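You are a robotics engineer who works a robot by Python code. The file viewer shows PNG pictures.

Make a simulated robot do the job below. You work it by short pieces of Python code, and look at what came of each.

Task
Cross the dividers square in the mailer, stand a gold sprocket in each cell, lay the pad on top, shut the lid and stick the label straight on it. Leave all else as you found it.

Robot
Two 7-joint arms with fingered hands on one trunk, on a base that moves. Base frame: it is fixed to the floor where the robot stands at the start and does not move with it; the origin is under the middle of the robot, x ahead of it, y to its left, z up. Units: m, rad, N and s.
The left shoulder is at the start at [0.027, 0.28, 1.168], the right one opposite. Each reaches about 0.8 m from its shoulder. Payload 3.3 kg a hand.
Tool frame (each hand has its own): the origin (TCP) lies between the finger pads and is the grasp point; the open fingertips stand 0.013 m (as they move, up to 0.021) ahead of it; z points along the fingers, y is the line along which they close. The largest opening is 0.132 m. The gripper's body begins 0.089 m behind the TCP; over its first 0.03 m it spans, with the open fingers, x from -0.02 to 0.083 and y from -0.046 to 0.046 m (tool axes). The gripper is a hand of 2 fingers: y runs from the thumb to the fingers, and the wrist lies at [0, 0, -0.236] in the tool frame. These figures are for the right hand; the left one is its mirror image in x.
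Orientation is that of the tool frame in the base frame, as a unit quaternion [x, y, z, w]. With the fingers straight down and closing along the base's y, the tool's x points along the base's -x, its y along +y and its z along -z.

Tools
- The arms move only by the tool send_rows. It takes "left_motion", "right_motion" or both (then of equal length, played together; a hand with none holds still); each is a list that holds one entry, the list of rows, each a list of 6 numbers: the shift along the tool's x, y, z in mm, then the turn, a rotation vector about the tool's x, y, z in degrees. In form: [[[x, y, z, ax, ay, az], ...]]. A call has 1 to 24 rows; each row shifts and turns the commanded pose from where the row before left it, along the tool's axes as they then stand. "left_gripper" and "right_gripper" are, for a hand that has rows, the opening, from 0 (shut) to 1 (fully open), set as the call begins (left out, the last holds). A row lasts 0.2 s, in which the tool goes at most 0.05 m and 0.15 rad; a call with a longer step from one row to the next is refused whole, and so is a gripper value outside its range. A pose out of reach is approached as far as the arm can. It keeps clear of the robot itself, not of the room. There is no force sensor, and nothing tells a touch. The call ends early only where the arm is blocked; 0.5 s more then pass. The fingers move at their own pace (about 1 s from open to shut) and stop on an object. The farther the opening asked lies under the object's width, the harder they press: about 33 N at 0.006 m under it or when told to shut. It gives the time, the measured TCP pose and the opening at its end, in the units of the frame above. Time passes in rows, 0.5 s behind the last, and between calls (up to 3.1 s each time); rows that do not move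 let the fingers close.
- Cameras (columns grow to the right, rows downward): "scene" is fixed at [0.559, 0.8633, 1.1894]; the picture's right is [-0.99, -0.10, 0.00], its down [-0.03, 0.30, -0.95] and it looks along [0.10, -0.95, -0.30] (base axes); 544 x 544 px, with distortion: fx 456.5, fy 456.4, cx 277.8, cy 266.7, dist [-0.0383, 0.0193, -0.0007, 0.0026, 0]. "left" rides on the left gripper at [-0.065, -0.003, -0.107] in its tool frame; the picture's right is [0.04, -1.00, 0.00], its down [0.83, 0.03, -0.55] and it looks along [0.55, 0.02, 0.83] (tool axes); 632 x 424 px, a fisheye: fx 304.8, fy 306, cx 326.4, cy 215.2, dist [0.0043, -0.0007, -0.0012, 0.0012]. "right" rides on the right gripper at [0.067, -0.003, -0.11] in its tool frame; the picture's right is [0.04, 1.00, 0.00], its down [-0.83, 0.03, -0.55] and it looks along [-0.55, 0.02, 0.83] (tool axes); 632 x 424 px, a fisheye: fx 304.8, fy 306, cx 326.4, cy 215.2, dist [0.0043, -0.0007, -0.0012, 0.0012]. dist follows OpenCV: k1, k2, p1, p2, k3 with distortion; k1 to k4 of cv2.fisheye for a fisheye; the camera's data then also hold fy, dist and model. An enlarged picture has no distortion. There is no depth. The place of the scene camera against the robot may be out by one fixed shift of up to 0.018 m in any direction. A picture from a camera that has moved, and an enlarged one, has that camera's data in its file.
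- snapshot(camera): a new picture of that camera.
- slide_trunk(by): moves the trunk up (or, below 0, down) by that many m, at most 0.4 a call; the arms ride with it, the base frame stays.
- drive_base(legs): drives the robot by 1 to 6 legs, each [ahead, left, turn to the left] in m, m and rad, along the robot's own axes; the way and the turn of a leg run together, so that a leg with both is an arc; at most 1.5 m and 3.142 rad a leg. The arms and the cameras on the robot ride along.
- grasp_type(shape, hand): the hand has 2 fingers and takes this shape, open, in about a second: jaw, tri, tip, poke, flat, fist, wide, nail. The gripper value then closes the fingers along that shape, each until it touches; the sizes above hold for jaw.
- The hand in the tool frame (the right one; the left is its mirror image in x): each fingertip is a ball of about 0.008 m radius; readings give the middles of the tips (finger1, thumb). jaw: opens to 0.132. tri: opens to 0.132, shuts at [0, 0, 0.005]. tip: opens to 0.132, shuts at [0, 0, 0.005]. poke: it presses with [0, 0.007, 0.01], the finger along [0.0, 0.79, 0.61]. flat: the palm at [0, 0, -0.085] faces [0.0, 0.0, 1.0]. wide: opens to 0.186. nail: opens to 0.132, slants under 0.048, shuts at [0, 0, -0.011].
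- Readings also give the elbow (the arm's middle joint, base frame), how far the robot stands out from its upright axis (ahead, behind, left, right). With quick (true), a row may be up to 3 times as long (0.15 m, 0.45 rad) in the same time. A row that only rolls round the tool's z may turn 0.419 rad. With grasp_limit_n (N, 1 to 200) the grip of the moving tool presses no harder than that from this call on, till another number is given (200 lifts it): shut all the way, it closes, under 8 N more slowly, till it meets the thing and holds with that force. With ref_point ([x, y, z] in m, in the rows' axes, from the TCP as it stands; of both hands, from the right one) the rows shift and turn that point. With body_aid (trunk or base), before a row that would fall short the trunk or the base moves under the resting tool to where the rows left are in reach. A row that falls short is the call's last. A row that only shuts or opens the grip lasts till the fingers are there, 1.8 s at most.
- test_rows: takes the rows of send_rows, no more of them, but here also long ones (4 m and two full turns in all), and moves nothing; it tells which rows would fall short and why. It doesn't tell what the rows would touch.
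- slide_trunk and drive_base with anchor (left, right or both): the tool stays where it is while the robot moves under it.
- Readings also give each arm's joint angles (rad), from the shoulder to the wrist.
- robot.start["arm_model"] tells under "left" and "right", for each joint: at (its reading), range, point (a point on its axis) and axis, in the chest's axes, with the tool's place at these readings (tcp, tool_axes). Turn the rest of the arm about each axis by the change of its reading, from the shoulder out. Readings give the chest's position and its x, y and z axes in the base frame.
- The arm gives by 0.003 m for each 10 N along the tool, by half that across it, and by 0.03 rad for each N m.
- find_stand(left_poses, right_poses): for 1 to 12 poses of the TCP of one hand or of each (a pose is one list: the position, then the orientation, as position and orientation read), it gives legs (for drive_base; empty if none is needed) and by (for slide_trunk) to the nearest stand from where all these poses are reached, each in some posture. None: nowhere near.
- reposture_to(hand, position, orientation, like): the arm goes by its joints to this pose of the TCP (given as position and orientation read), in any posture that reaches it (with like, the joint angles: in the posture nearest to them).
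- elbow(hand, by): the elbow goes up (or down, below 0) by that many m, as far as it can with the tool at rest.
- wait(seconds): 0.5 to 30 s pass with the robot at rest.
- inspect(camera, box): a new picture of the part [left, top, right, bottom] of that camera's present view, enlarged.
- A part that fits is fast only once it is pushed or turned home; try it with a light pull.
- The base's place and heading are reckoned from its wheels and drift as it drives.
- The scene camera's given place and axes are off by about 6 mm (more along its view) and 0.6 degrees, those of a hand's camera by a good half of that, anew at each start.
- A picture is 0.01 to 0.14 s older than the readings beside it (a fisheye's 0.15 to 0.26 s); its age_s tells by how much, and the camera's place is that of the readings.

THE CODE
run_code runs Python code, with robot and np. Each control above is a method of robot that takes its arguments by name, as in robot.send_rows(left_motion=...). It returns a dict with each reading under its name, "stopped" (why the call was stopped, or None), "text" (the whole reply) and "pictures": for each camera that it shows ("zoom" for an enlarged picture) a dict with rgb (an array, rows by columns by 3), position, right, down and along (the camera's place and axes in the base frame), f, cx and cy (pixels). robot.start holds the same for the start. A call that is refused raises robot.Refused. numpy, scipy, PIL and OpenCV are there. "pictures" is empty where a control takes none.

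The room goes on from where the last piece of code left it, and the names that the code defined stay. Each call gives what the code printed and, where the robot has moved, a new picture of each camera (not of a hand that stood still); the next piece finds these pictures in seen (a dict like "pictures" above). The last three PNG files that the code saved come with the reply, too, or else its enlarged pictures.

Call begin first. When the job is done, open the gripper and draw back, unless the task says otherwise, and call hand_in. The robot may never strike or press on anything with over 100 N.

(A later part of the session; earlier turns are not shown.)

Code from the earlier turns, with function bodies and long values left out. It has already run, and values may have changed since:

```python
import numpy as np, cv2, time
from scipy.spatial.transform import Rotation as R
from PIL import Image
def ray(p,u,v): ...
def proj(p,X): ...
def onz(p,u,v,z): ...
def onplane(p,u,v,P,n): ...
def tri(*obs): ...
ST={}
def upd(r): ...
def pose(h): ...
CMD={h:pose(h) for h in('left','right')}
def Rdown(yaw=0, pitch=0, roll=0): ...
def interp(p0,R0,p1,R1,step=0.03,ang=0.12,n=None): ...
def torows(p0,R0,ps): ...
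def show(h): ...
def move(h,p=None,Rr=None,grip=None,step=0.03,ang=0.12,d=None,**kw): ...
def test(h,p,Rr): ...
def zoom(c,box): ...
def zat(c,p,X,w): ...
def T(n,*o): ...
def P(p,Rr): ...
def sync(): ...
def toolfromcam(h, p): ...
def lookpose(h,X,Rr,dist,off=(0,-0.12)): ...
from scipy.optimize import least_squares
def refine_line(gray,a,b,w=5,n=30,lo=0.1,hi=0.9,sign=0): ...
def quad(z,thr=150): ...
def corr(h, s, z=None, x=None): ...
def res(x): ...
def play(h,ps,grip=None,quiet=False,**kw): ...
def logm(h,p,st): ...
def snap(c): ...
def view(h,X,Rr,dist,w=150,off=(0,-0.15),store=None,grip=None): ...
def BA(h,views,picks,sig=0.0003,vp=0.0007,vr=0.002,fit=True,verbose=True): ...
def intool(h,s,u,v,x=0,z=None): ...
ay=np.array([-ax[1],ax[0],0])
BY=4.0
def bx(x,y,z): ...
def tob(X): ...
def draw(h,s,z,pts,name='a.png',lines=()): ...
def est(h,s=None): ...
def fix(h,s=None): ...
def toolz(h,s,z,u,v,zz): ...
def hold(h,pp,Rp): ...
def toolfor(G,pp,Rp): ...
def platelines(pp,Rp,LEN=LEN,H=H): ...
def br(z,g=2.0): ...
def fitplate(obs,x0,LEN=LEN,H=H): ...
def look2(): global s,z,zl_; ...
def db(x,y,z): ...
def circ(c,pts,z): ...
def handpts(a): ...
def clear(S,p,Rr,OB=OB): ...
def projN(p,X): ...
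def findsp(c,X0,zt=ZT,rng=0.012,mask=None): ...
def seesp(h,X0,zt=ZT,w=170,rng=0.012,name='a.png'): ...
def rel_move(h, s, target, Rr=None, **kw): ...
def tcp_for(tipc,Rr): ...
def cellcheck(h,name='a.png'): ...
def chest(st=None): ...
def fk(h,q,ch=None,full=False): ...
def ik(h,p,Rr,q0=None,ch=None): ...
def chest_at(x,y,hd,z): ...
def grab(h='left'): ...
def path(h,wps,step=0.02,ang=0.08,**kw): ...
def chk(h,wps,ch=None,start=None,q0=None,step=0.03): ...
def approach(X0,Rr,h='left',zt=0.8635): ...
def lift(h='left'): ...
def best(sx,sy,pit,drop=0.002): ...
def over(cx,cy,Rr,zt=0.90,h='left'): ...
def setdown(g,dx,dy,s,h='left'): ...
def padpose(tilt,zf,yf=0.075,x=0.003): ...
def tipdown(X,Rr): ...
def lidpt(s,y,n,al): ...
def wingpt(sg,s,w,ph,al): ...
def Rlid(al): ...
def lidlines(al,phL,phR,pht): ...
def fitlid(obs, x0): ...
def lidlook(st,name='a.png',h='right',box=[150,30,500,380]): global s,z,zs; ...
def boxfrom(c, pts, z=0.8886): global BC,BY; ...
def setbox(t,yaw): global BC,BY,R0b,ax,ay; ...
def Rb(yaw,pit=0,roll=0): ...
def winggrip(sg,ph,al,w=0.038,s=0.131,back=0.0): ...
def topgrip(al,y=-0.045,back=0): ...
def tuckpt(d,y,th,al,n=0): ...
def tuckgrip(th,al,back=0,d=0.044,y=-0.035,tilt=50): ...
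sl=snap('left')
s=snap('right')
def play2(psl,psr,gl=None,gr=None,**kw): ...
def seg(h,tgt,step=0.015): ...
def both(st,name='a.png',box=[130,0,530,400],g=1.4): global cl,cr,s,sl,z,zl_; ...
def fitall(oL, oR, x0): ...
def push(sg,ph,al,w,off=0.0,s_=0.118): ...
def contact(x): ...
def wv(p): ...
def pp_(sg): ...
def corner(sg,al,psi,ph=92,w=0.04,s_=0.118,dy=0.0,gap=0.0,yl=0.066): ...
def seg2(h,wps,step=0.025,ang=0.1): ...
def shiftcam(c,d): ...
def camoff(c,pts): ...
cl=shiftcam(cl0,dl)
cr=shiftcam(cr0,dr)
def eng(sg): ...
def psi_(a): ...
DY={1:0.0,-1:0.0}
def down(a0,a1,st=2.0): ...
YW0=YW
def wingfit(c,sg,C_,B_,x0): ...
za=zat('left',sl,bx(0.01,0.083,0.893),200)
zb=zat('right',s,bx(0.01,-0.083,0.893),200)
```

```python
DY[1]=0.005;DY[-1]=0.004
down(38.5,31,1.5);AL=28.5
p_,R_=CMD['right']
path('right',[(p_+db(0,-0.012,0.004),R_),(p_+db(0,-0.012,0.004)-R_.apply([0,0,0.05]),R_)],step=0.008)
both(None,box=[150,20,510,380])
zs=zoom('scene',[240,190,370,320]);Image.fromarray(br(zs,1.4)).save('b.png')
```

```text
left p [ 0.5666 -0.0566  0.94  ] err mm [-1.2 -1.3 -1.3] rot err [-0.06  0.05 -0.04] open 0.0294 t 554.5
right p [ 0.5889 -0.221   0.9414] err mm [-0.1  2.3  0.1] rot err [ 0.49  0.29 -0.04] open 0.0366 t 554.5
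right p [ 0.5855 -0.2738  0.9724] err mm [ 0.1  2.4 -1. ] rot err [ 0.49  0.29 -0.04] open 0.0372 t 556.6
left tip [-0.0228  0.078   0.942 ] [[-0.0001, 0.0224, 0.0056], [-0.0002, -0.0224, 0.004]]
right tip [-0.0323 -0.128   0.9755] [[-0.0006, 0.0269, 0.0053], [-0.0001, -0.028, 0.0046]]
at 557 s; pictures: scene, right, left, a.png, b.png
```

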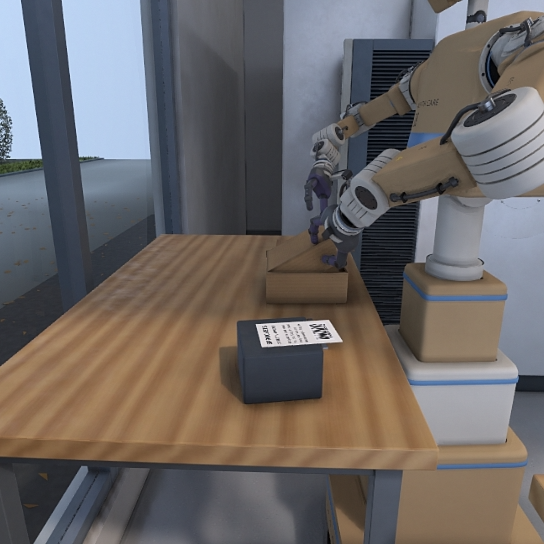

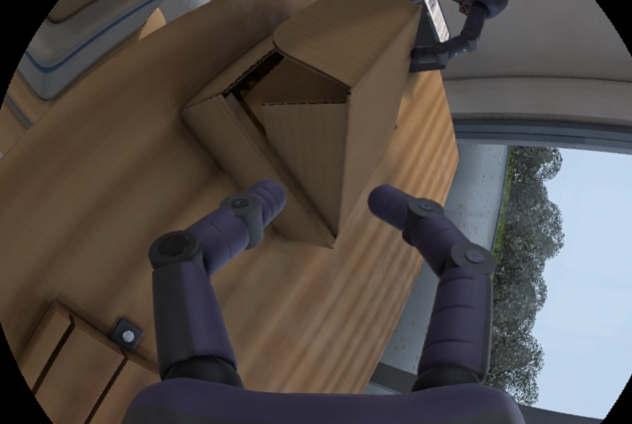

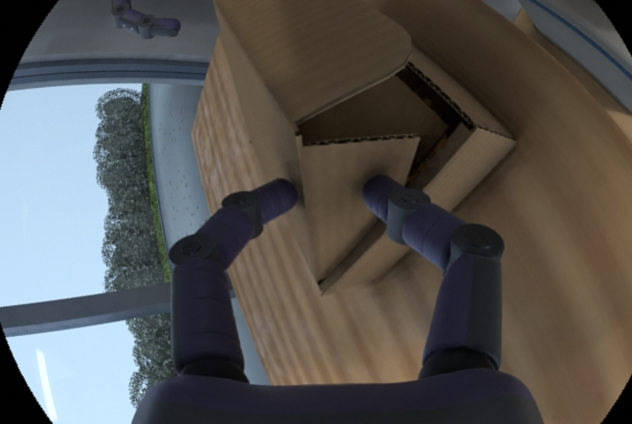

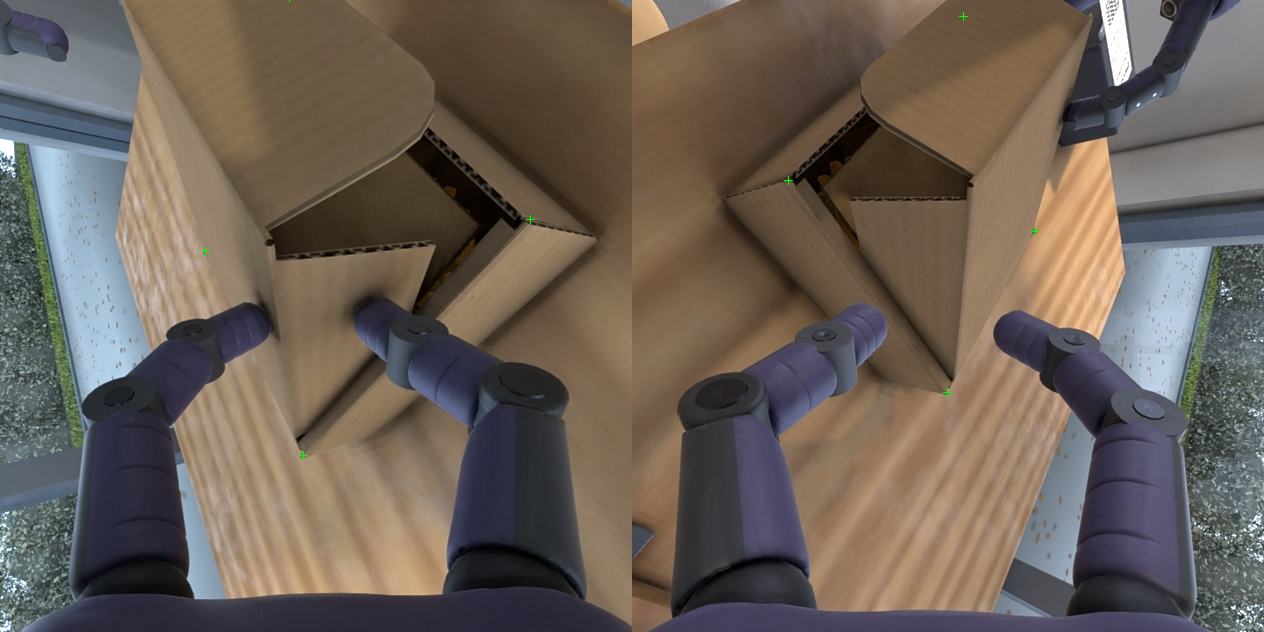

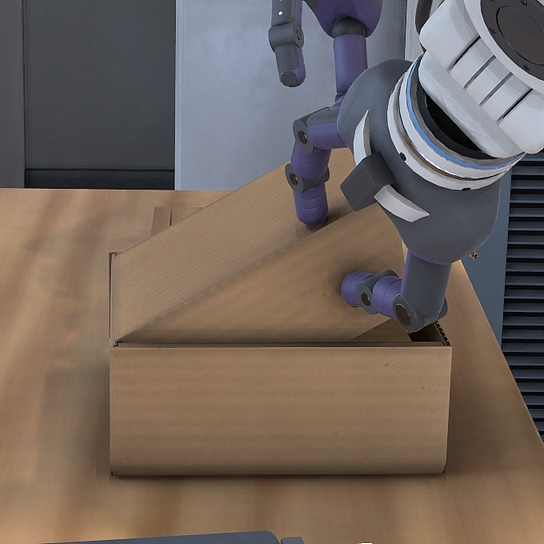

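```python
import inspect as _i
print(ST.keys())
print(pose('left'),pose('right'))
```

```text
dict_keys(['stopped', 'time_s', 'left_position', 'left_orientation', 'left_opening', 'left_shape', 'left_fingertips', 'left_joint angles', 'left_elbow', 'right_position', 'right_orientation', 'right_opening', 'right_shape', 'right_fingertips', 'right_joint angles', 'right_elbow', 'trunk travel left (down, up)', 'robot x, y, heading', 'stands out', 'chest position', 'chest axes', 'arm_model', "right joints allow a turn about the tool's z of", "left joints allow a turn about the tool's z of", 'left hand out of reach, approached as far as the arm can', 'right hand out of reach, approached as far as the arm can'])
(array([ 0.5668, -0.0566,  0.9401]), Rotation.from_matrix(array([[ 0.8003,  0.5155,  0.3062],
                            [ 0.5268, -0.3607, -0.7697],
                            [-0.2864,  0.7773, -0.5602]]))) (array([ 0.5856, -0.2737,  0.9724]), Rotation.from_matrix(array([[-0.9073,  0.4094,  0.0956],
                            [ 0.3061,  0.4872,  0.8179],
                            [ 0.2883,  0.7714, -0.5673]])))
at 557 s; pictures: none, as the robot has not moved
```

```python
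both((28.5,92,92,75),'a.png',box=[100,0,530,424])
zs=zoom('scene',[230,170,380,330]);Image.fromarray(zs['rgb']).save('b.png')
Image.fromarray(np.hstack([br(sl,1.3),br(s,1.3)])).save('c.png')
print(ST['left_joint angles'],ST['right_joint angles'],ST['chest position'],ST['left_elbow'],ST['right_elbow'])
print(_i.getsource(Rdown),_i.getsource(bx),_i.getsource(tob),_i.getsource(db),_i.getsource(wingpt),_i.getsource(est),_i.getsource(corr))
```

```text
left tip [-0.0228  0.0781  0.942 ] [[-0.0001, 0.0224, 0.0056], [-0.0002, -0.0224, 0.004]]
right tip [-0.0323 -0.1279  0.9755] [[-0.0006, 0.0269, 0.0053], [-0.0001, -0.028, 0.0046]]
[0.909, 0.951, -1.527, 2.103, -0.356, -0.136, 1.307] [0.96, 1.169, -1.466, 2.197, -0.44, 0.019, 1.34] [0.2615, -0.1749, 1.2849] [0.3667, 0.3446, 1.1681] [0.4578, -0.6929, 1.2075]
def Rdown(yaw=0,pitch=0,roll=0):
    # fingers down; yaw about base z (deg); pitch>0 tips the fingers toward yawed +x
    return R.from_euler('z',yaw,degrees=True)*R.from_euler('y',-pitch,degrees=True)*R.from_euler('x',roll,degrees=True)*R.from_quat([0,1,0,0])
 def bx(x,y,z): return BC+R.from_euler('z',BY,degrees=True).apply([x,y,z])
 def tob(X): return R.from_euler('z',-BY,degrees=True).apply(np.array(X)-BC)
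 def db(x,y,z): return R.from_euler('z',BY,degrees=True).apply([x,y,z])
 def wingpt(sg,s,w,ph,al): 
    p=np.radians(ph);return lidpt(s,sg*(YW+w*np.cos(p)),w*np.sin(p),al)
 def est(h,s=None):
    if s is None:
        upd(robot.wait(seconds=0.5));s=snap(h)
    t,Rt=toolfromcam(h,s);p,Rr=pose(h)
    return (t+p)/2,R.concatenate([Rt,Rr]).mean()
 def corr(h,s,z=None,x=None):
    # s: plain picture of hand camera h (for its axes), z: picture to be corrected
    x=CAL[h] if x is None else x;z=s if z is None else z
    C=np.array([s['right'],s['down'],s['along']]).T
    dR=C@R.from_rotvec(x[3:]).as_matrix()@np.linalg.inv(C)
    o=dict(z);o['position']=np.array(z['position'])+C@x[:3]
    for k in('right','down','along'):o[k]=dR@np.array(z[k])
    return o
at 558 s; pictures: scene, a.png, b.png, c.png
```

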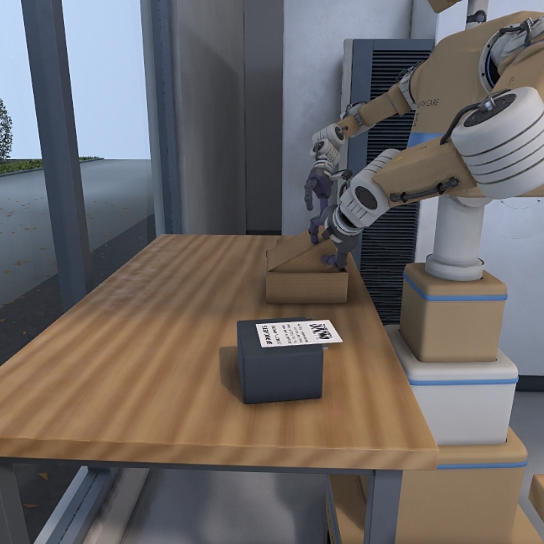

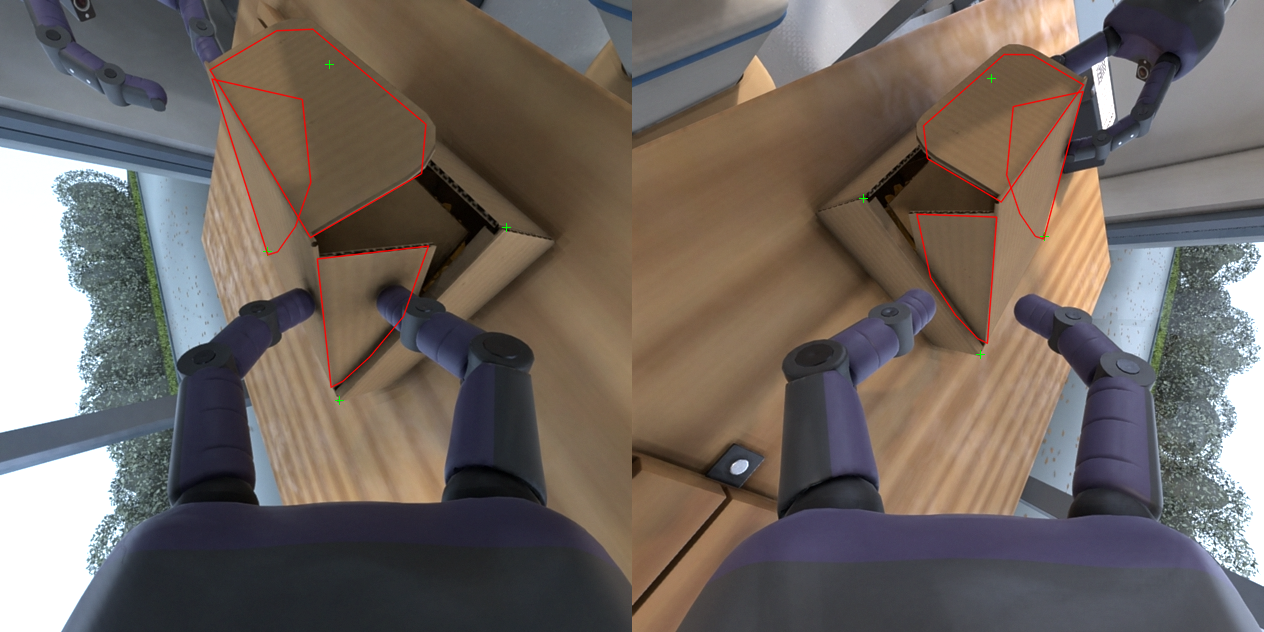

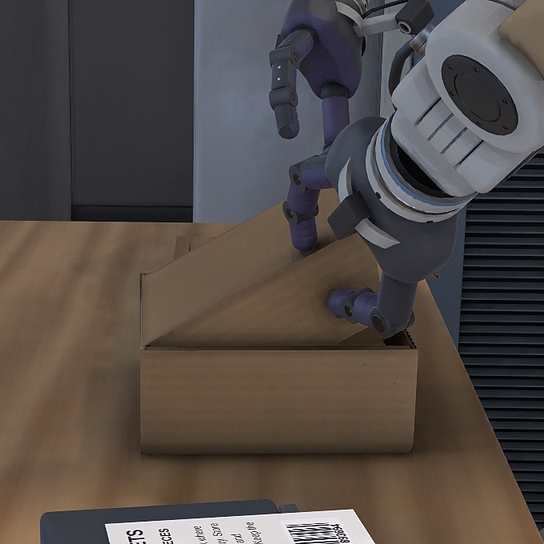

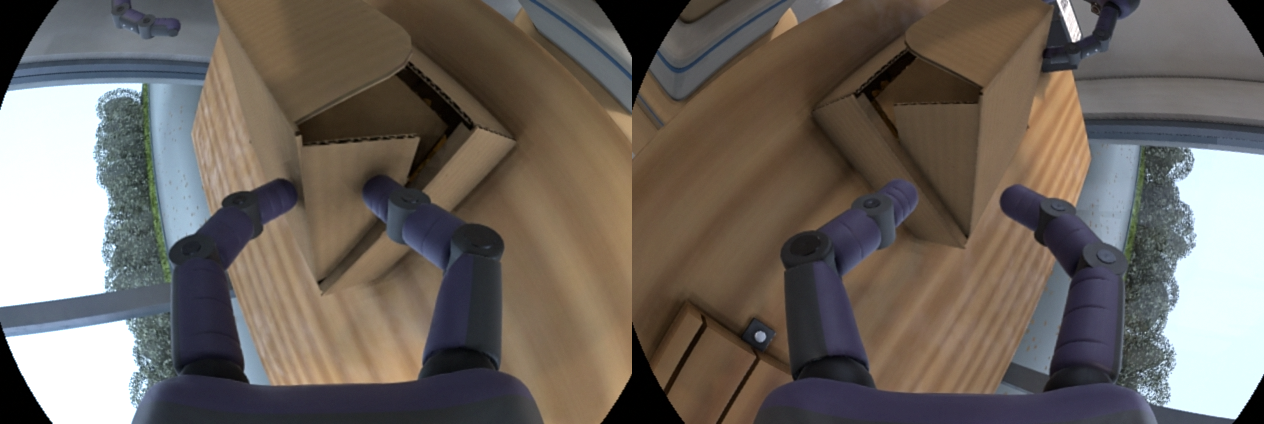

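```python
fix('left')
p,Rr=CMD['left']
play('left',[(p,Rr)]*4,grip=0.05/0.132)
both((28.5,92,92,75),'a.png',box=[100,0,530,424])
print(robot.start['arm_model']['right'])
```

```text
fix left [-1.  -1.1 -1.4] [-0.18  0.05 -0.06]
left p [ 0.5669 -0.0569  0.9399] err mm [ 0.1 -0.5  0.1] rot err [ 0.03 -0.03  0.02] open 0.05 t 559.7
left tip [-0.0227  0.0777  0.9417] [[0.0, 0.0331, 0.0049], [-0.0002, -0.0341, 0.0053]]
right tip [-0.0323 -0.128   0.9755] [[-0.0006, 0.0269, 0.0053], [-0.0001, -0.028, 0.0046]]
{'at': [2.24606, 0.0932, -1.86017, 1.49156, -1.4097, 0.65083, 1.35734], 'range': [[-1.15192, 2.96706], [-0.40143, 2.56563], [-2.56563, 2.56563], [0.03491, 2.51327], [-1.46608, 1.46608], [-2.00713, 2.00713], [-3.00197, 3.00197]], 'point': [[0.0154, -0.2155, 0.0006], [0.0154, -0.2816, 0.0005], [0.083, -0.2897, 0.0552], [0.248, -0.2818, 0.178], [0.3305, -0.0997, 0.1732], [0.3746, -0.1087, 0.1186], [0.3768, -0.1087, 0.0637]], 'axis': [[0.0, -1.0, -0.0011], [0.6282, 0.0009, -0.7781], [0.7747, -0.0937, 0.6253], [-0.5814, 0.2833, 0.7627], [0.7526, -0.1689, 0.6364], [0.2119, 0.9773, 0.0088], [0.04, 0.0003, -0.9992]], 'slides': [False, False, False, False, False, False, False], 'tcp': [0.3841, -0.1087, -0.1175], 'tool_axes': [[-0.9992, 0.0002, -0.04], [0.0002, 1.0, 0.0003], [0.04, 0.0003, -0.9992]]}
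at 560 s; pictures: scene, left, a.png
```

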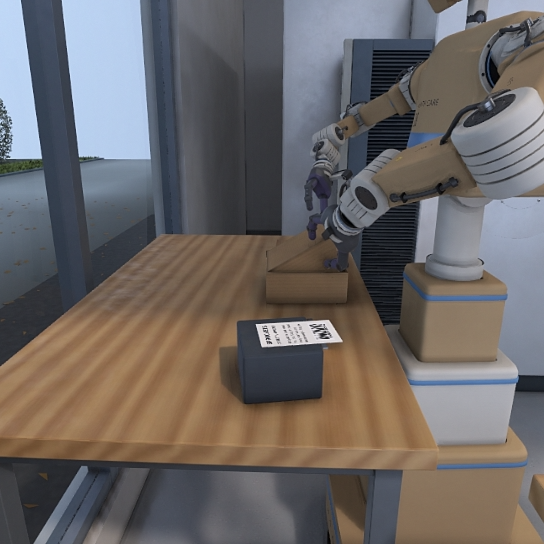

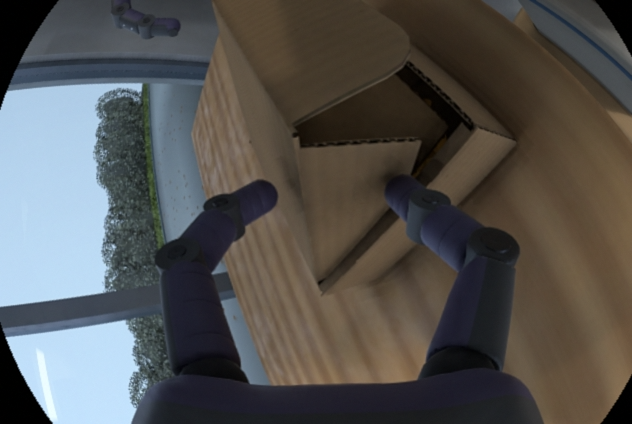

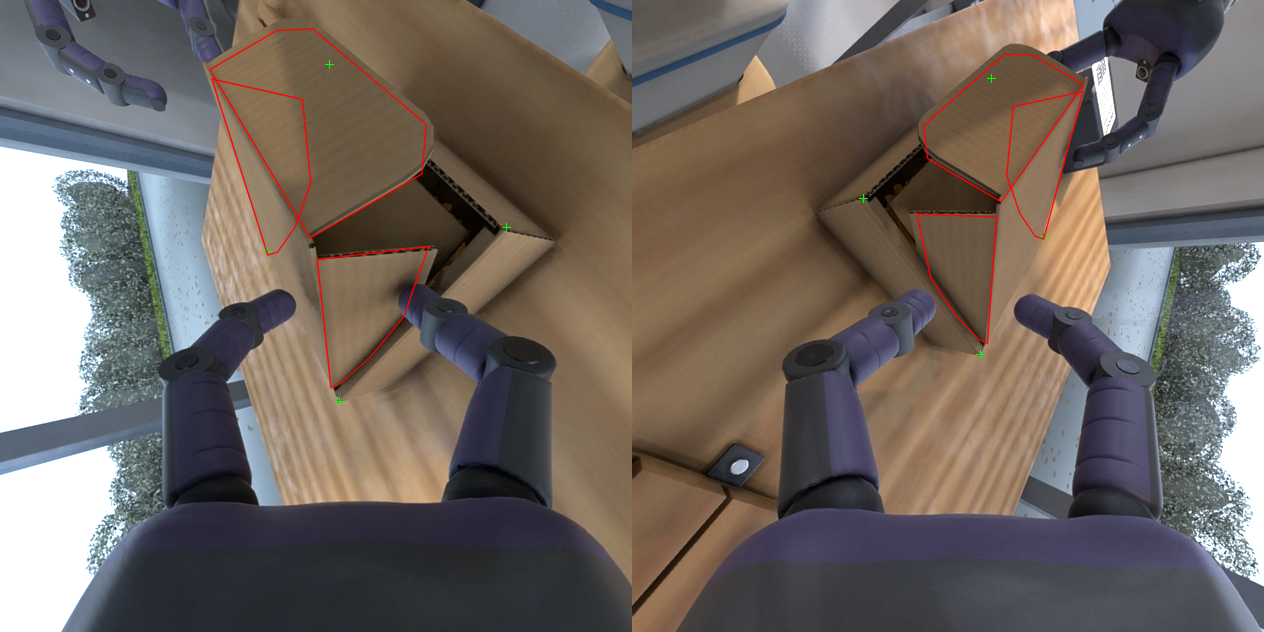

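```python
RL0=CMD['left'][1]
p,Rr=CMD['left']
move('left',p-0.04*Rr.apply([0,0,1])+np.array([0,0,0.01]),step=0.015)
r=upd(robot.drive_base(legs=[[-0.07,0,0]]));print(r['stopped'],r['robot x, y, heading'],r['chest position'])
CMD['left']=pose('left');CMD['right']=pose('right')
def frame(zb,yb):
    zt=np.array(zb,float);zt/=np.linalg.norm(zt);yt=np.array(yb,float);yt-=zt*(yt@zt);yt/=np.linalg.norm(yt)
    return R.from_euler('z',BY,degrees=True)*R.from_matrix(np.c_[np.cross(yt,zt),yt,zt])
RLp=R.from_rotvec(db(1,0,0)*np.radians(12))*RL0
print(np.round(R.from_euler('z',-BY,degrees=True).apply(RLp.as_matrix().T),3))
AL=0.0335
def lpose(al,gap=0.0,s_=0.125,y=0.062):
    return lidpt(s_,y,-0.0092-gap,al)-RLp.apply([0,AL,0.0049]),RLp
RRp=frame((0.36,0.42,-0.83),(0,0.89,0.45))
S0=handpts(0.0085)
def rpose(al,th,d=0.033,gap=0.0,y0=-0.035):
    P0=tuckpt(d,y0,th,al);nrm=tuckpt(d,y0,th,al,n=-1)-P0
    p=P0+nrm*0.02-RRp.apply([0,0,0.0047])
    W=p+RRp.apply(S0[:,:3]);dist=(W-P0)@nrm-S0[:,3]-0.0013
    u=tuckpt(1,y0,th,al)-tuckpt(0,y0,th,al);dd=(W-P0)@u+d
    m=(dd>-0.002)&(dd<0.062)
    k=np.where(m)[0][np.argmin(dist[m])]
    return p-nrm*(dist[k]-gap),RRp
def boxclear(S,p,Rr):
    W=np.array([tob(w) for w in p+Rr.apply(S[:,:3])]);lo=np.array([-0.0855,-0.092,0.818]);hi=np.array([0.0855,0.092,0.8886])
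    q=np.abs(W-(lo+hi)/2)-(hi-lo)/2
    return round(1000*(np.linalg.norm(np.maximum(q,0),axis=1)+np.minimum(q.max(1),0)-S[:,3]).min(),1),round(1000*(W[:,2]-S[:,3]-0.818).min(),1)
SL=handpts(AL)
for al in(28.5,21,18,10,5):print(al,tob(lpose(al)[0]),boxclear(SL[:42],*lpose(al)))
for al,th in((28.5,70),(28.5,90),(28.5,108),(21,108),(18,108),(18,95)):print(al,th,tob(rpose(al,th)[0]),boxclear(S0,*rpose(al,th)),tob(tuckpt(0.06,0,th,al)))
print(chk('right',[rpose(28.5,75,gap=0.04),rpose(28.5,75),rpose(28.5,108),rpose(18,108)]))
print(chk('left',[lpose(28.5,0.02),lpose(18),lpose(0)]))
```

```text
left p [ 0.5558 -0.0263  0.9712] err mm [ 1.2 -0.7 -1. ] rot err [ 0.03 -0.03  0.02] open 0.05 t 561.5
None [0.1866, -0.1838, 0.127] [0.1904, -0.1834, 1.2859]
[[ 0.86   0.473 -0.192]
 [ 0.466 -0.574  0.673]
 [ 0.208 -0.668 -0.715]]
28.5 [-0.0373  0.0845  0.9402] (np.float64(19.1), np.float64(88.3))
21 [-0.0452  0.0845  0.9259] (np.float64(6.3), np.float64(74.0))
18 [-0.0479  0.0845  0.9198] (np.float64(2.1), np.float64(67.9))
10 [-0.0533  0.0845  0.9032] (np.float64(0.6), np.float64(51.3))
5 [-0.0556  0.0845  0.8925] (np.float64(0.6), np.float64(40.6))
28.5 70 [-0.0929 -0.037   0.9604] (np.float64(56.3), np.float64(126.7)) [-0.1034 -0.      0.9295]
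28.5 90 [-0.0857 -0.037   0.9495] (np.float64(45.2), np.float64(115.8)) [-0.0871  0.      0.9165]
28.5 108 [-0.076  -0.037   0.9426] (np.float64(38.2), np.float64(108.8)) [-0.0694 -0.      0.9103]
21 108 [-0.0803 -0.037   0.9214] (np.float64(17.0), np.float64(87.6)) [-0.0705 -0.      0.89  ]
18 108 [-0.0812 -0.037   0.9128] (np.float64(8.4), np.float64(79.0)) [-0.0702  0.      0.8819]
18 95 [-0.0892 -0.037   0.9159] (np.float64(11.7), np.float64(82.2)) [-0.0837  0.      0.8834]
([(np.float64(0.0), 2.39, 2.37), (np.float64(0.0), 2.29, 2.22), (np.float64(0.0), 2.13, 2.13), (np.float64(0.0), 2.11, 2.08)], array([ 1.2544,  0.419 , -1.724 ,  2.0842, -0.9089, -0.7608,  1.4381]))
([(np.float64(0.0), 2.12, 1.92), (np.float64(0.0), 1.92, 1.92), (np.float64(0.0), 1.88, 1.85)], array([ 0.9955,  0.7473, -1.5762,  1.8484, -0.5089, -0.205 ,  1.3212]))
at 563 s; pictures: scene, right, left
```

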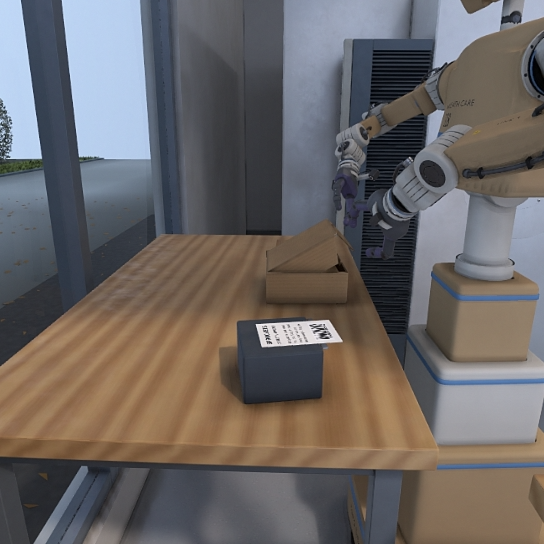

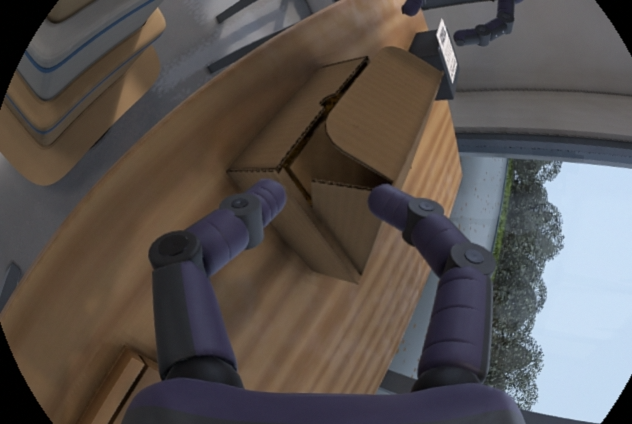

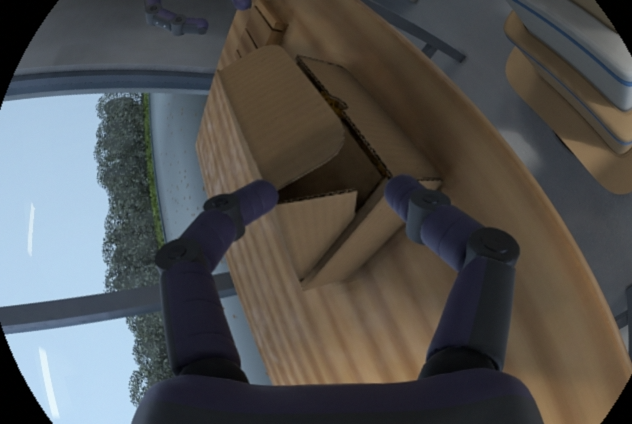

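```python
both((28.5,90,90,75),'a.png',box=[170,10,490,330])
```

```text
left tip [-0.1008  0.1112  0.9737] [[0.0, 0.0331, 0.0049], [-0.0002, -0.0341, 0.0053]]
right tip [-0.103  -0.1263  0.9768] [[-0.0006, 0.0269, 0.0053], [-0.0001, -0.028, 0.0046]]
at 563 s; pictures: scene, a.png
```

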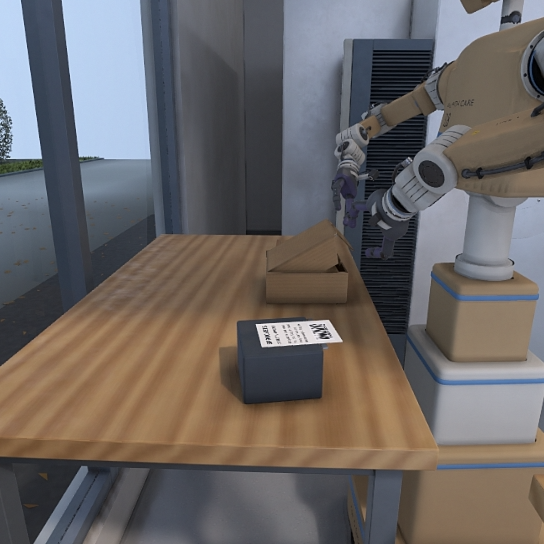

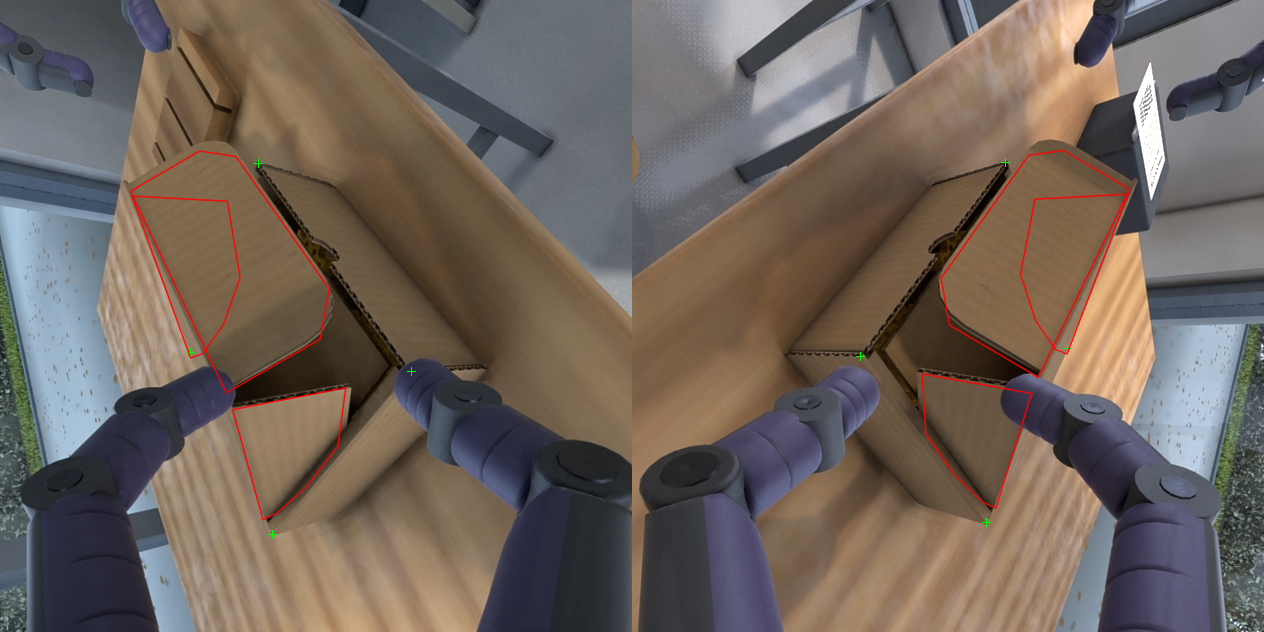

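```python
AL=0.0385;SL=handpts(AL)
def lpose(al,gap=0.0,s_=0.125,y=0.066):
    return lidpt(s_,y,-0.0092-gap,al)-RLp.apply([0,AL,0.0049]),RLp
for al in(28.5,21,18,10,0):print(al,tob(lpose(al)[0]),boxclear(SL[:66],*lpose(al)))
p,Rr=CMD['right']
path('right',[(p+np.array([0,0,0.015]),Rr),rpose(28.5,75,gap=0.04)],step=0.02,grip=0.0)
pl,_=lpose(28.5,0.012)
path('left',[(pl+db(0,0.035,0.02),RLp),(pl,RLp)],step=0.015,grip=0.06/0.132)
fix('right');fix('left')
move('right',*rpose(28.5,75,gap=0.006),step=0.01)
move('left',*lpose(28.5,0.003),step=0.005)
both((28.5,90,90,75),'a.png',box=[150,0,510,360])
```

```text
28.5 [-0.0396  0.0914  0.9368] (np.float64(18.4), np.float64(81.6))
21 [-0.0476  0.0914  0.9225] (np.float64(10.9), np.float64(67.2))
18 [-0.0502  0.0914  0.9165] (np.float64(10.4), np.float64(61.2))
10 [-0.0557  0.0914  0.8999] (np.float64(10.4), np.float64(44.6))
0 [-0.0592  0.0914  0.8783] (np.float64(10.4), np.float64(23.0))
right p [ 0.49   -0.1881  0.9841] err mm [ 1.3  0.3 -0.9] rot err [0.04 0.03 0.31] open 0.0 t 566.7
left p [ 0.5585 -0.0499  0.9448] err mm [-0.1  0.3 -2.6] rot err [-0.18 -0.24  0.04] open 0.0594 t 568.9
fix right [ 1.2 -0.3 -1. ] [-0.11  0.07  0.18]
fix left [ 0.5  0.4 -2.4] [-0.07 -0.07  0.21]
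right p [ 0.5116 -0.1853  0.9623] err mm [-1.6  0.   0.7] rot err [0.02 0.06 0.2 ] open 0.0 t 571.0
left p [ 0.5559 -0.0506  0.9394] err mm [ 1.6  0.1 -0.1] rot err [-0.22  0.17 -0.34] open 0.0594 t 572.4
left tip [-0.0327  0.0851  0.9401] [[-0.0005, 0.0383, 0.0049], [0.0003, -0.038, 0.0043]]
right tip [-0.0954 -0.0295  0.9616] [[0.0002, 0.007, 0.0048], [0.0001, -0.0024, 0.0027]]
at 573 s; pictures: scene, right, left, a.png
```

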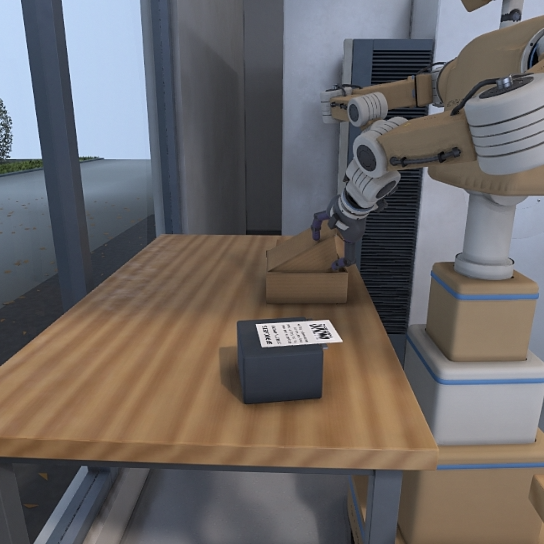

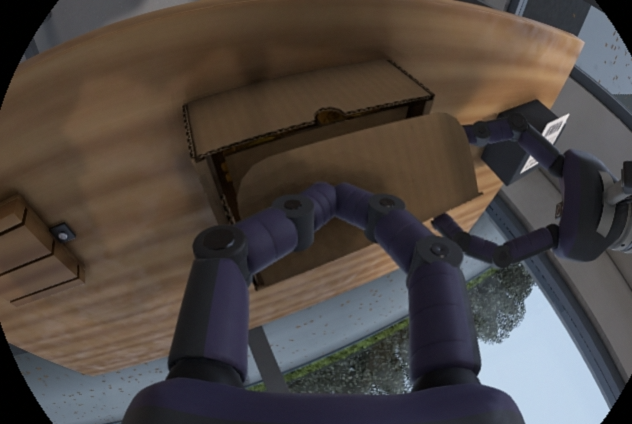

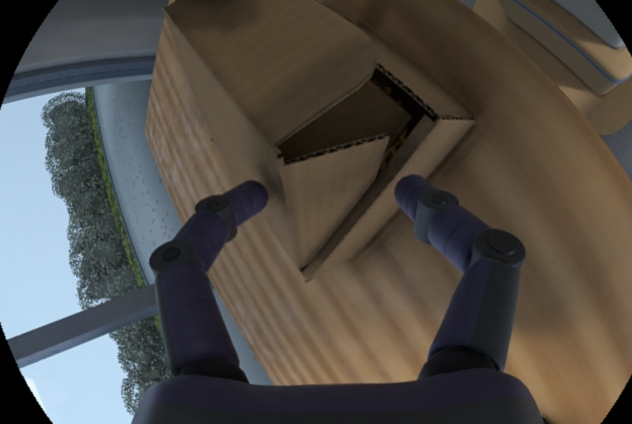

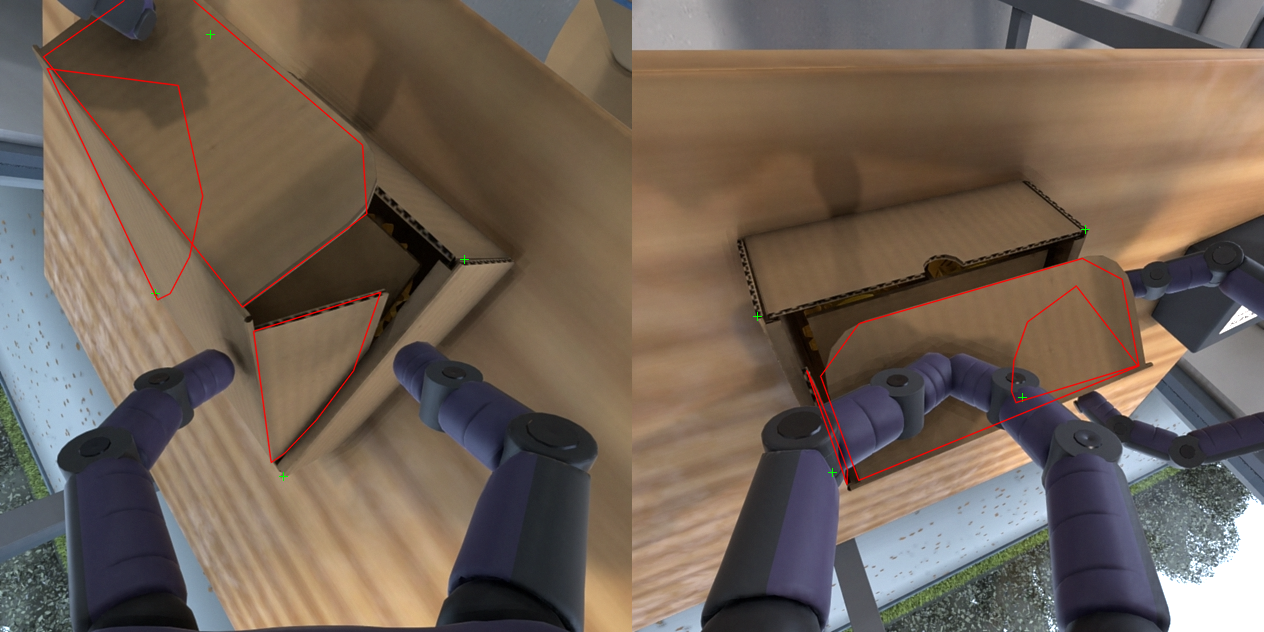

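```python
fix('left',sl);fix('right',s)
ths=np.linspace(76,105,12);als=np.linspace(28.5,26,12)
play2([lpose(a) for a in als],[rpose(a,t) for a,t in zip(als,ths)])
both((26,90,90,105),'a.png',box=[150,0,510,360])
```

```text
fix left [ 1.7  0.4 -0.2] [-0.2   0.14 -0.22]
fix right [-1.2  0.1  1. ] [0.48 0.12 0.14]
left p [ 0.5481 -0.0516  0.9338] err mm [-2.  -0.3  1.6] rot err [ 0.27 -0.05 -0.01] open 0.0603 t 575.6
right p [ 0.5288 -0.1829  0.9368] err mm [-0.6  0.4  0.4] rot err [-0.21 -0.05 -0.39] open 0.0 t 575.6
left tip [-0.0403  0.085   0.934 ] [[-0.0005, 0.0383, 0.0049], [0.0003, -0.038, 0.0043]]
right tip [-0.0781 -0.029   0.9356] [[0.0002, 0.007, 0.0048], [0.0001, -0.0024, 0.0027]]
at 576 s; pictures: scene, right, left, a.png
```

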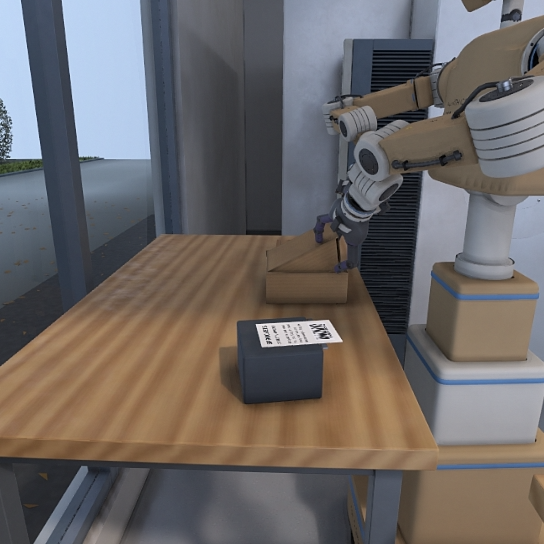

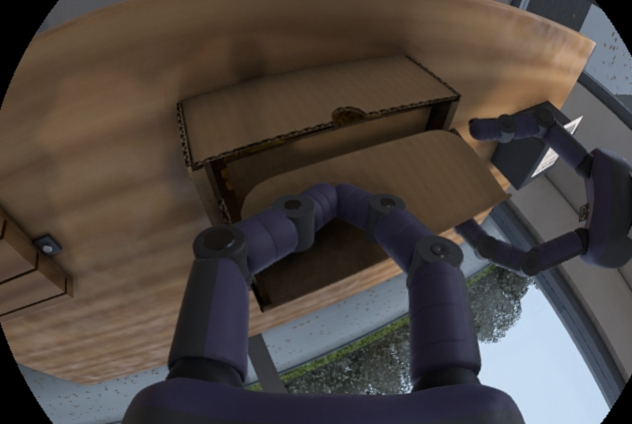

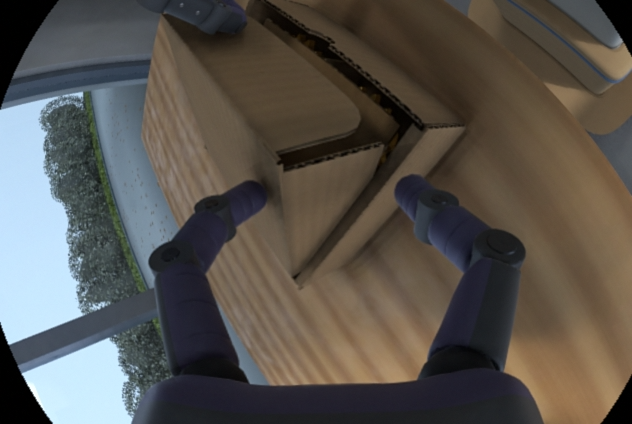

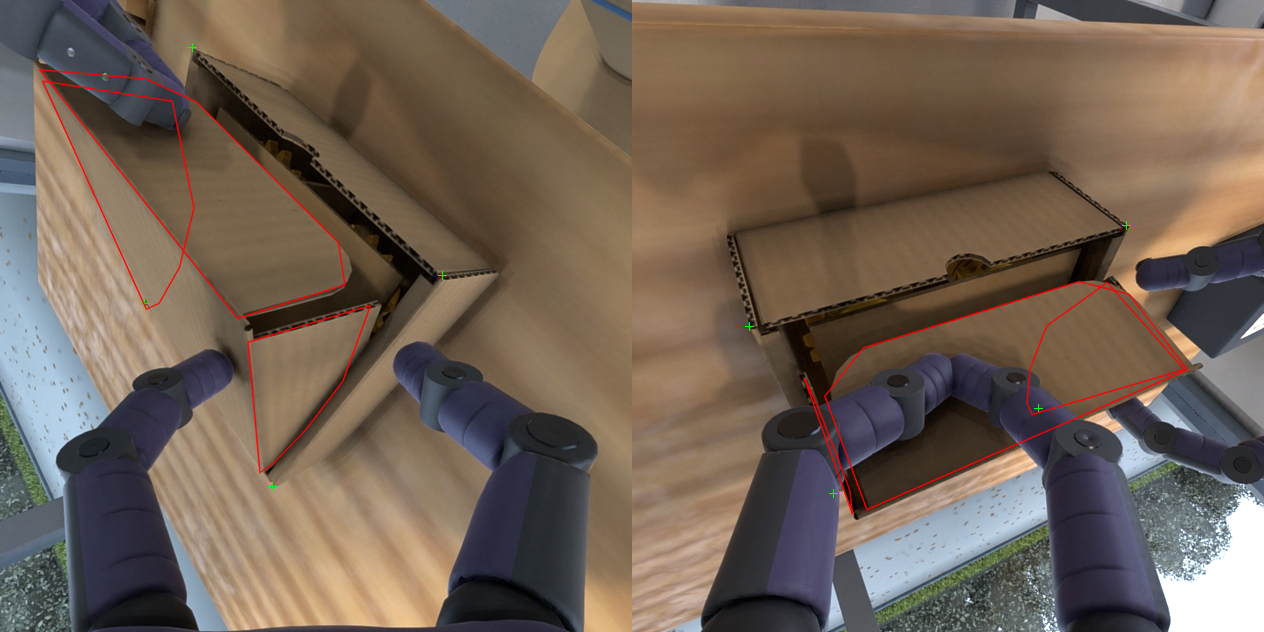

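```python
fix('left',sl);fix('right',s)
als=np.linspace(25.4,19,12)
play2([lpose(a) for a in als],[rpose(a,104.5) for a in als])
both((19,90,90,104.5),'a.png',box=[150,0,510,360])
```

```text
fix left [-1.5 -0.1  1. ] [ 0.3  -0.01  0.07]
fix right [-0.2  0.7  0.2] [-0.26  0.01 -0.42]
left p [ 0.543  -0.0512  0.9188] err mm [-0.3  0.9  0.3] rot err [-0.15 -0.44 -0.08] open 0.0604 t 578.9
right p [ 0.5256 -0.1841  0.915 ] err mm [-0.2 -0.4 -1.3] rot err [-0.15 -0.13 -0.06] open 0.0 t 578.9
left tip [-0.0452  0.0857  0.9188] [[-0.0005, 0.038, 0.0066], [0.0003, -0.038, 0.0043]]
right tip [-0.082  -0.031   0.9148] [[0.0002, 0.007, 0.0048], [0.0001, -0.0024, 0.0027]]
at 579 s; pictures: scene, right, left, a.png
```

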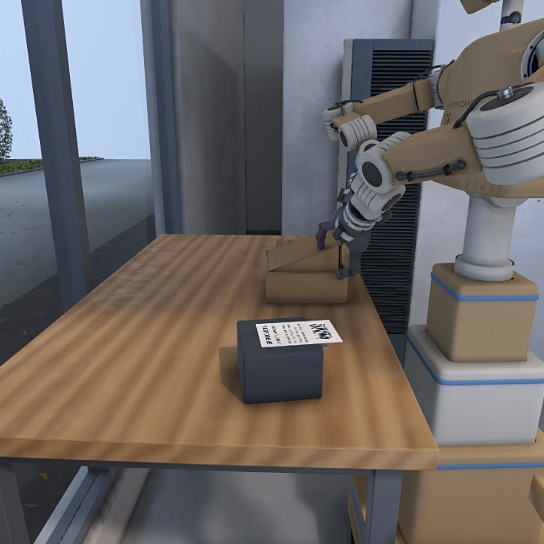

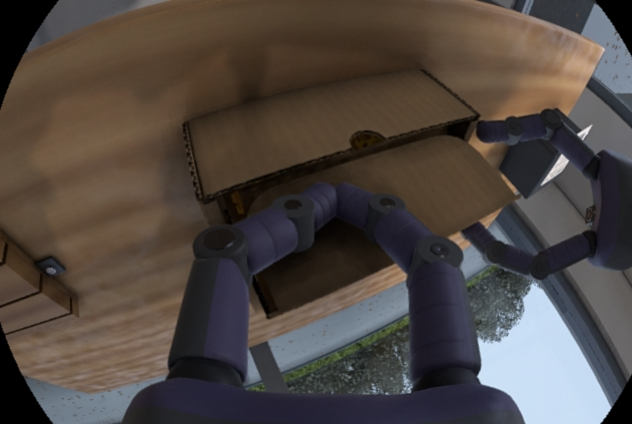

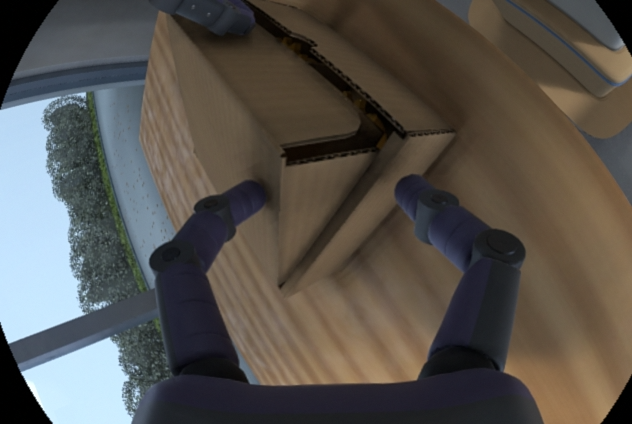

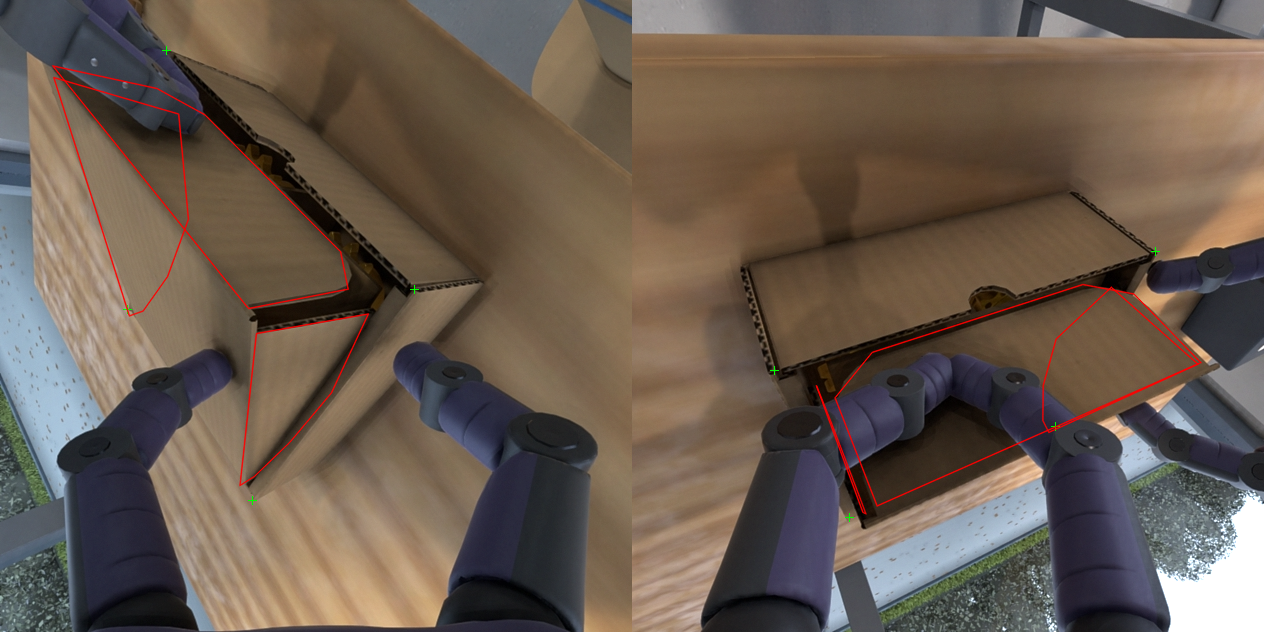

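```python
als=np.linspace(18.6,17,5);ths=np.linspace(104,101,5)
play2([lpose(a) for a in als],[rpose(a+1,t) for a,t in zip(als,ths)])
both((18,90,90,101),'a.png',box=[230,0,470,240])
z2=zoom('right',[170,90,410,330]);z3=zoom('right',[290,60,530,300])
Image.fromarray(np.hstack([br(z2,1.8),br(z3,1.8)])).save('b.png')
```

```text
left p [ 0.5414 -0.0525  0.9156] err mm [-0.2 -0.2  1.2] rot err [-0.28 -0.33 -0.14] open 0.0601 t 580.9
right p [ 0.5239 -0.1859  0.9131] err mm [ 0.5 -1.9 -1.1] rot err [ 0.   -0.14  0.03] open 0.0 t 580.9
left tip [-0.0472  0.085   0.9155] [[-0.0006, 0.0366, 0.0051], [0.0003, -0.038, 0.0043]]
right tip [-0.0845 -0.0313  0.9122] [[0.0002, 0.007, 0.0048], [0.0001, -0.0024, 0.0027]]
at 581 s; pictures: scene, left, a.png, b.png
```

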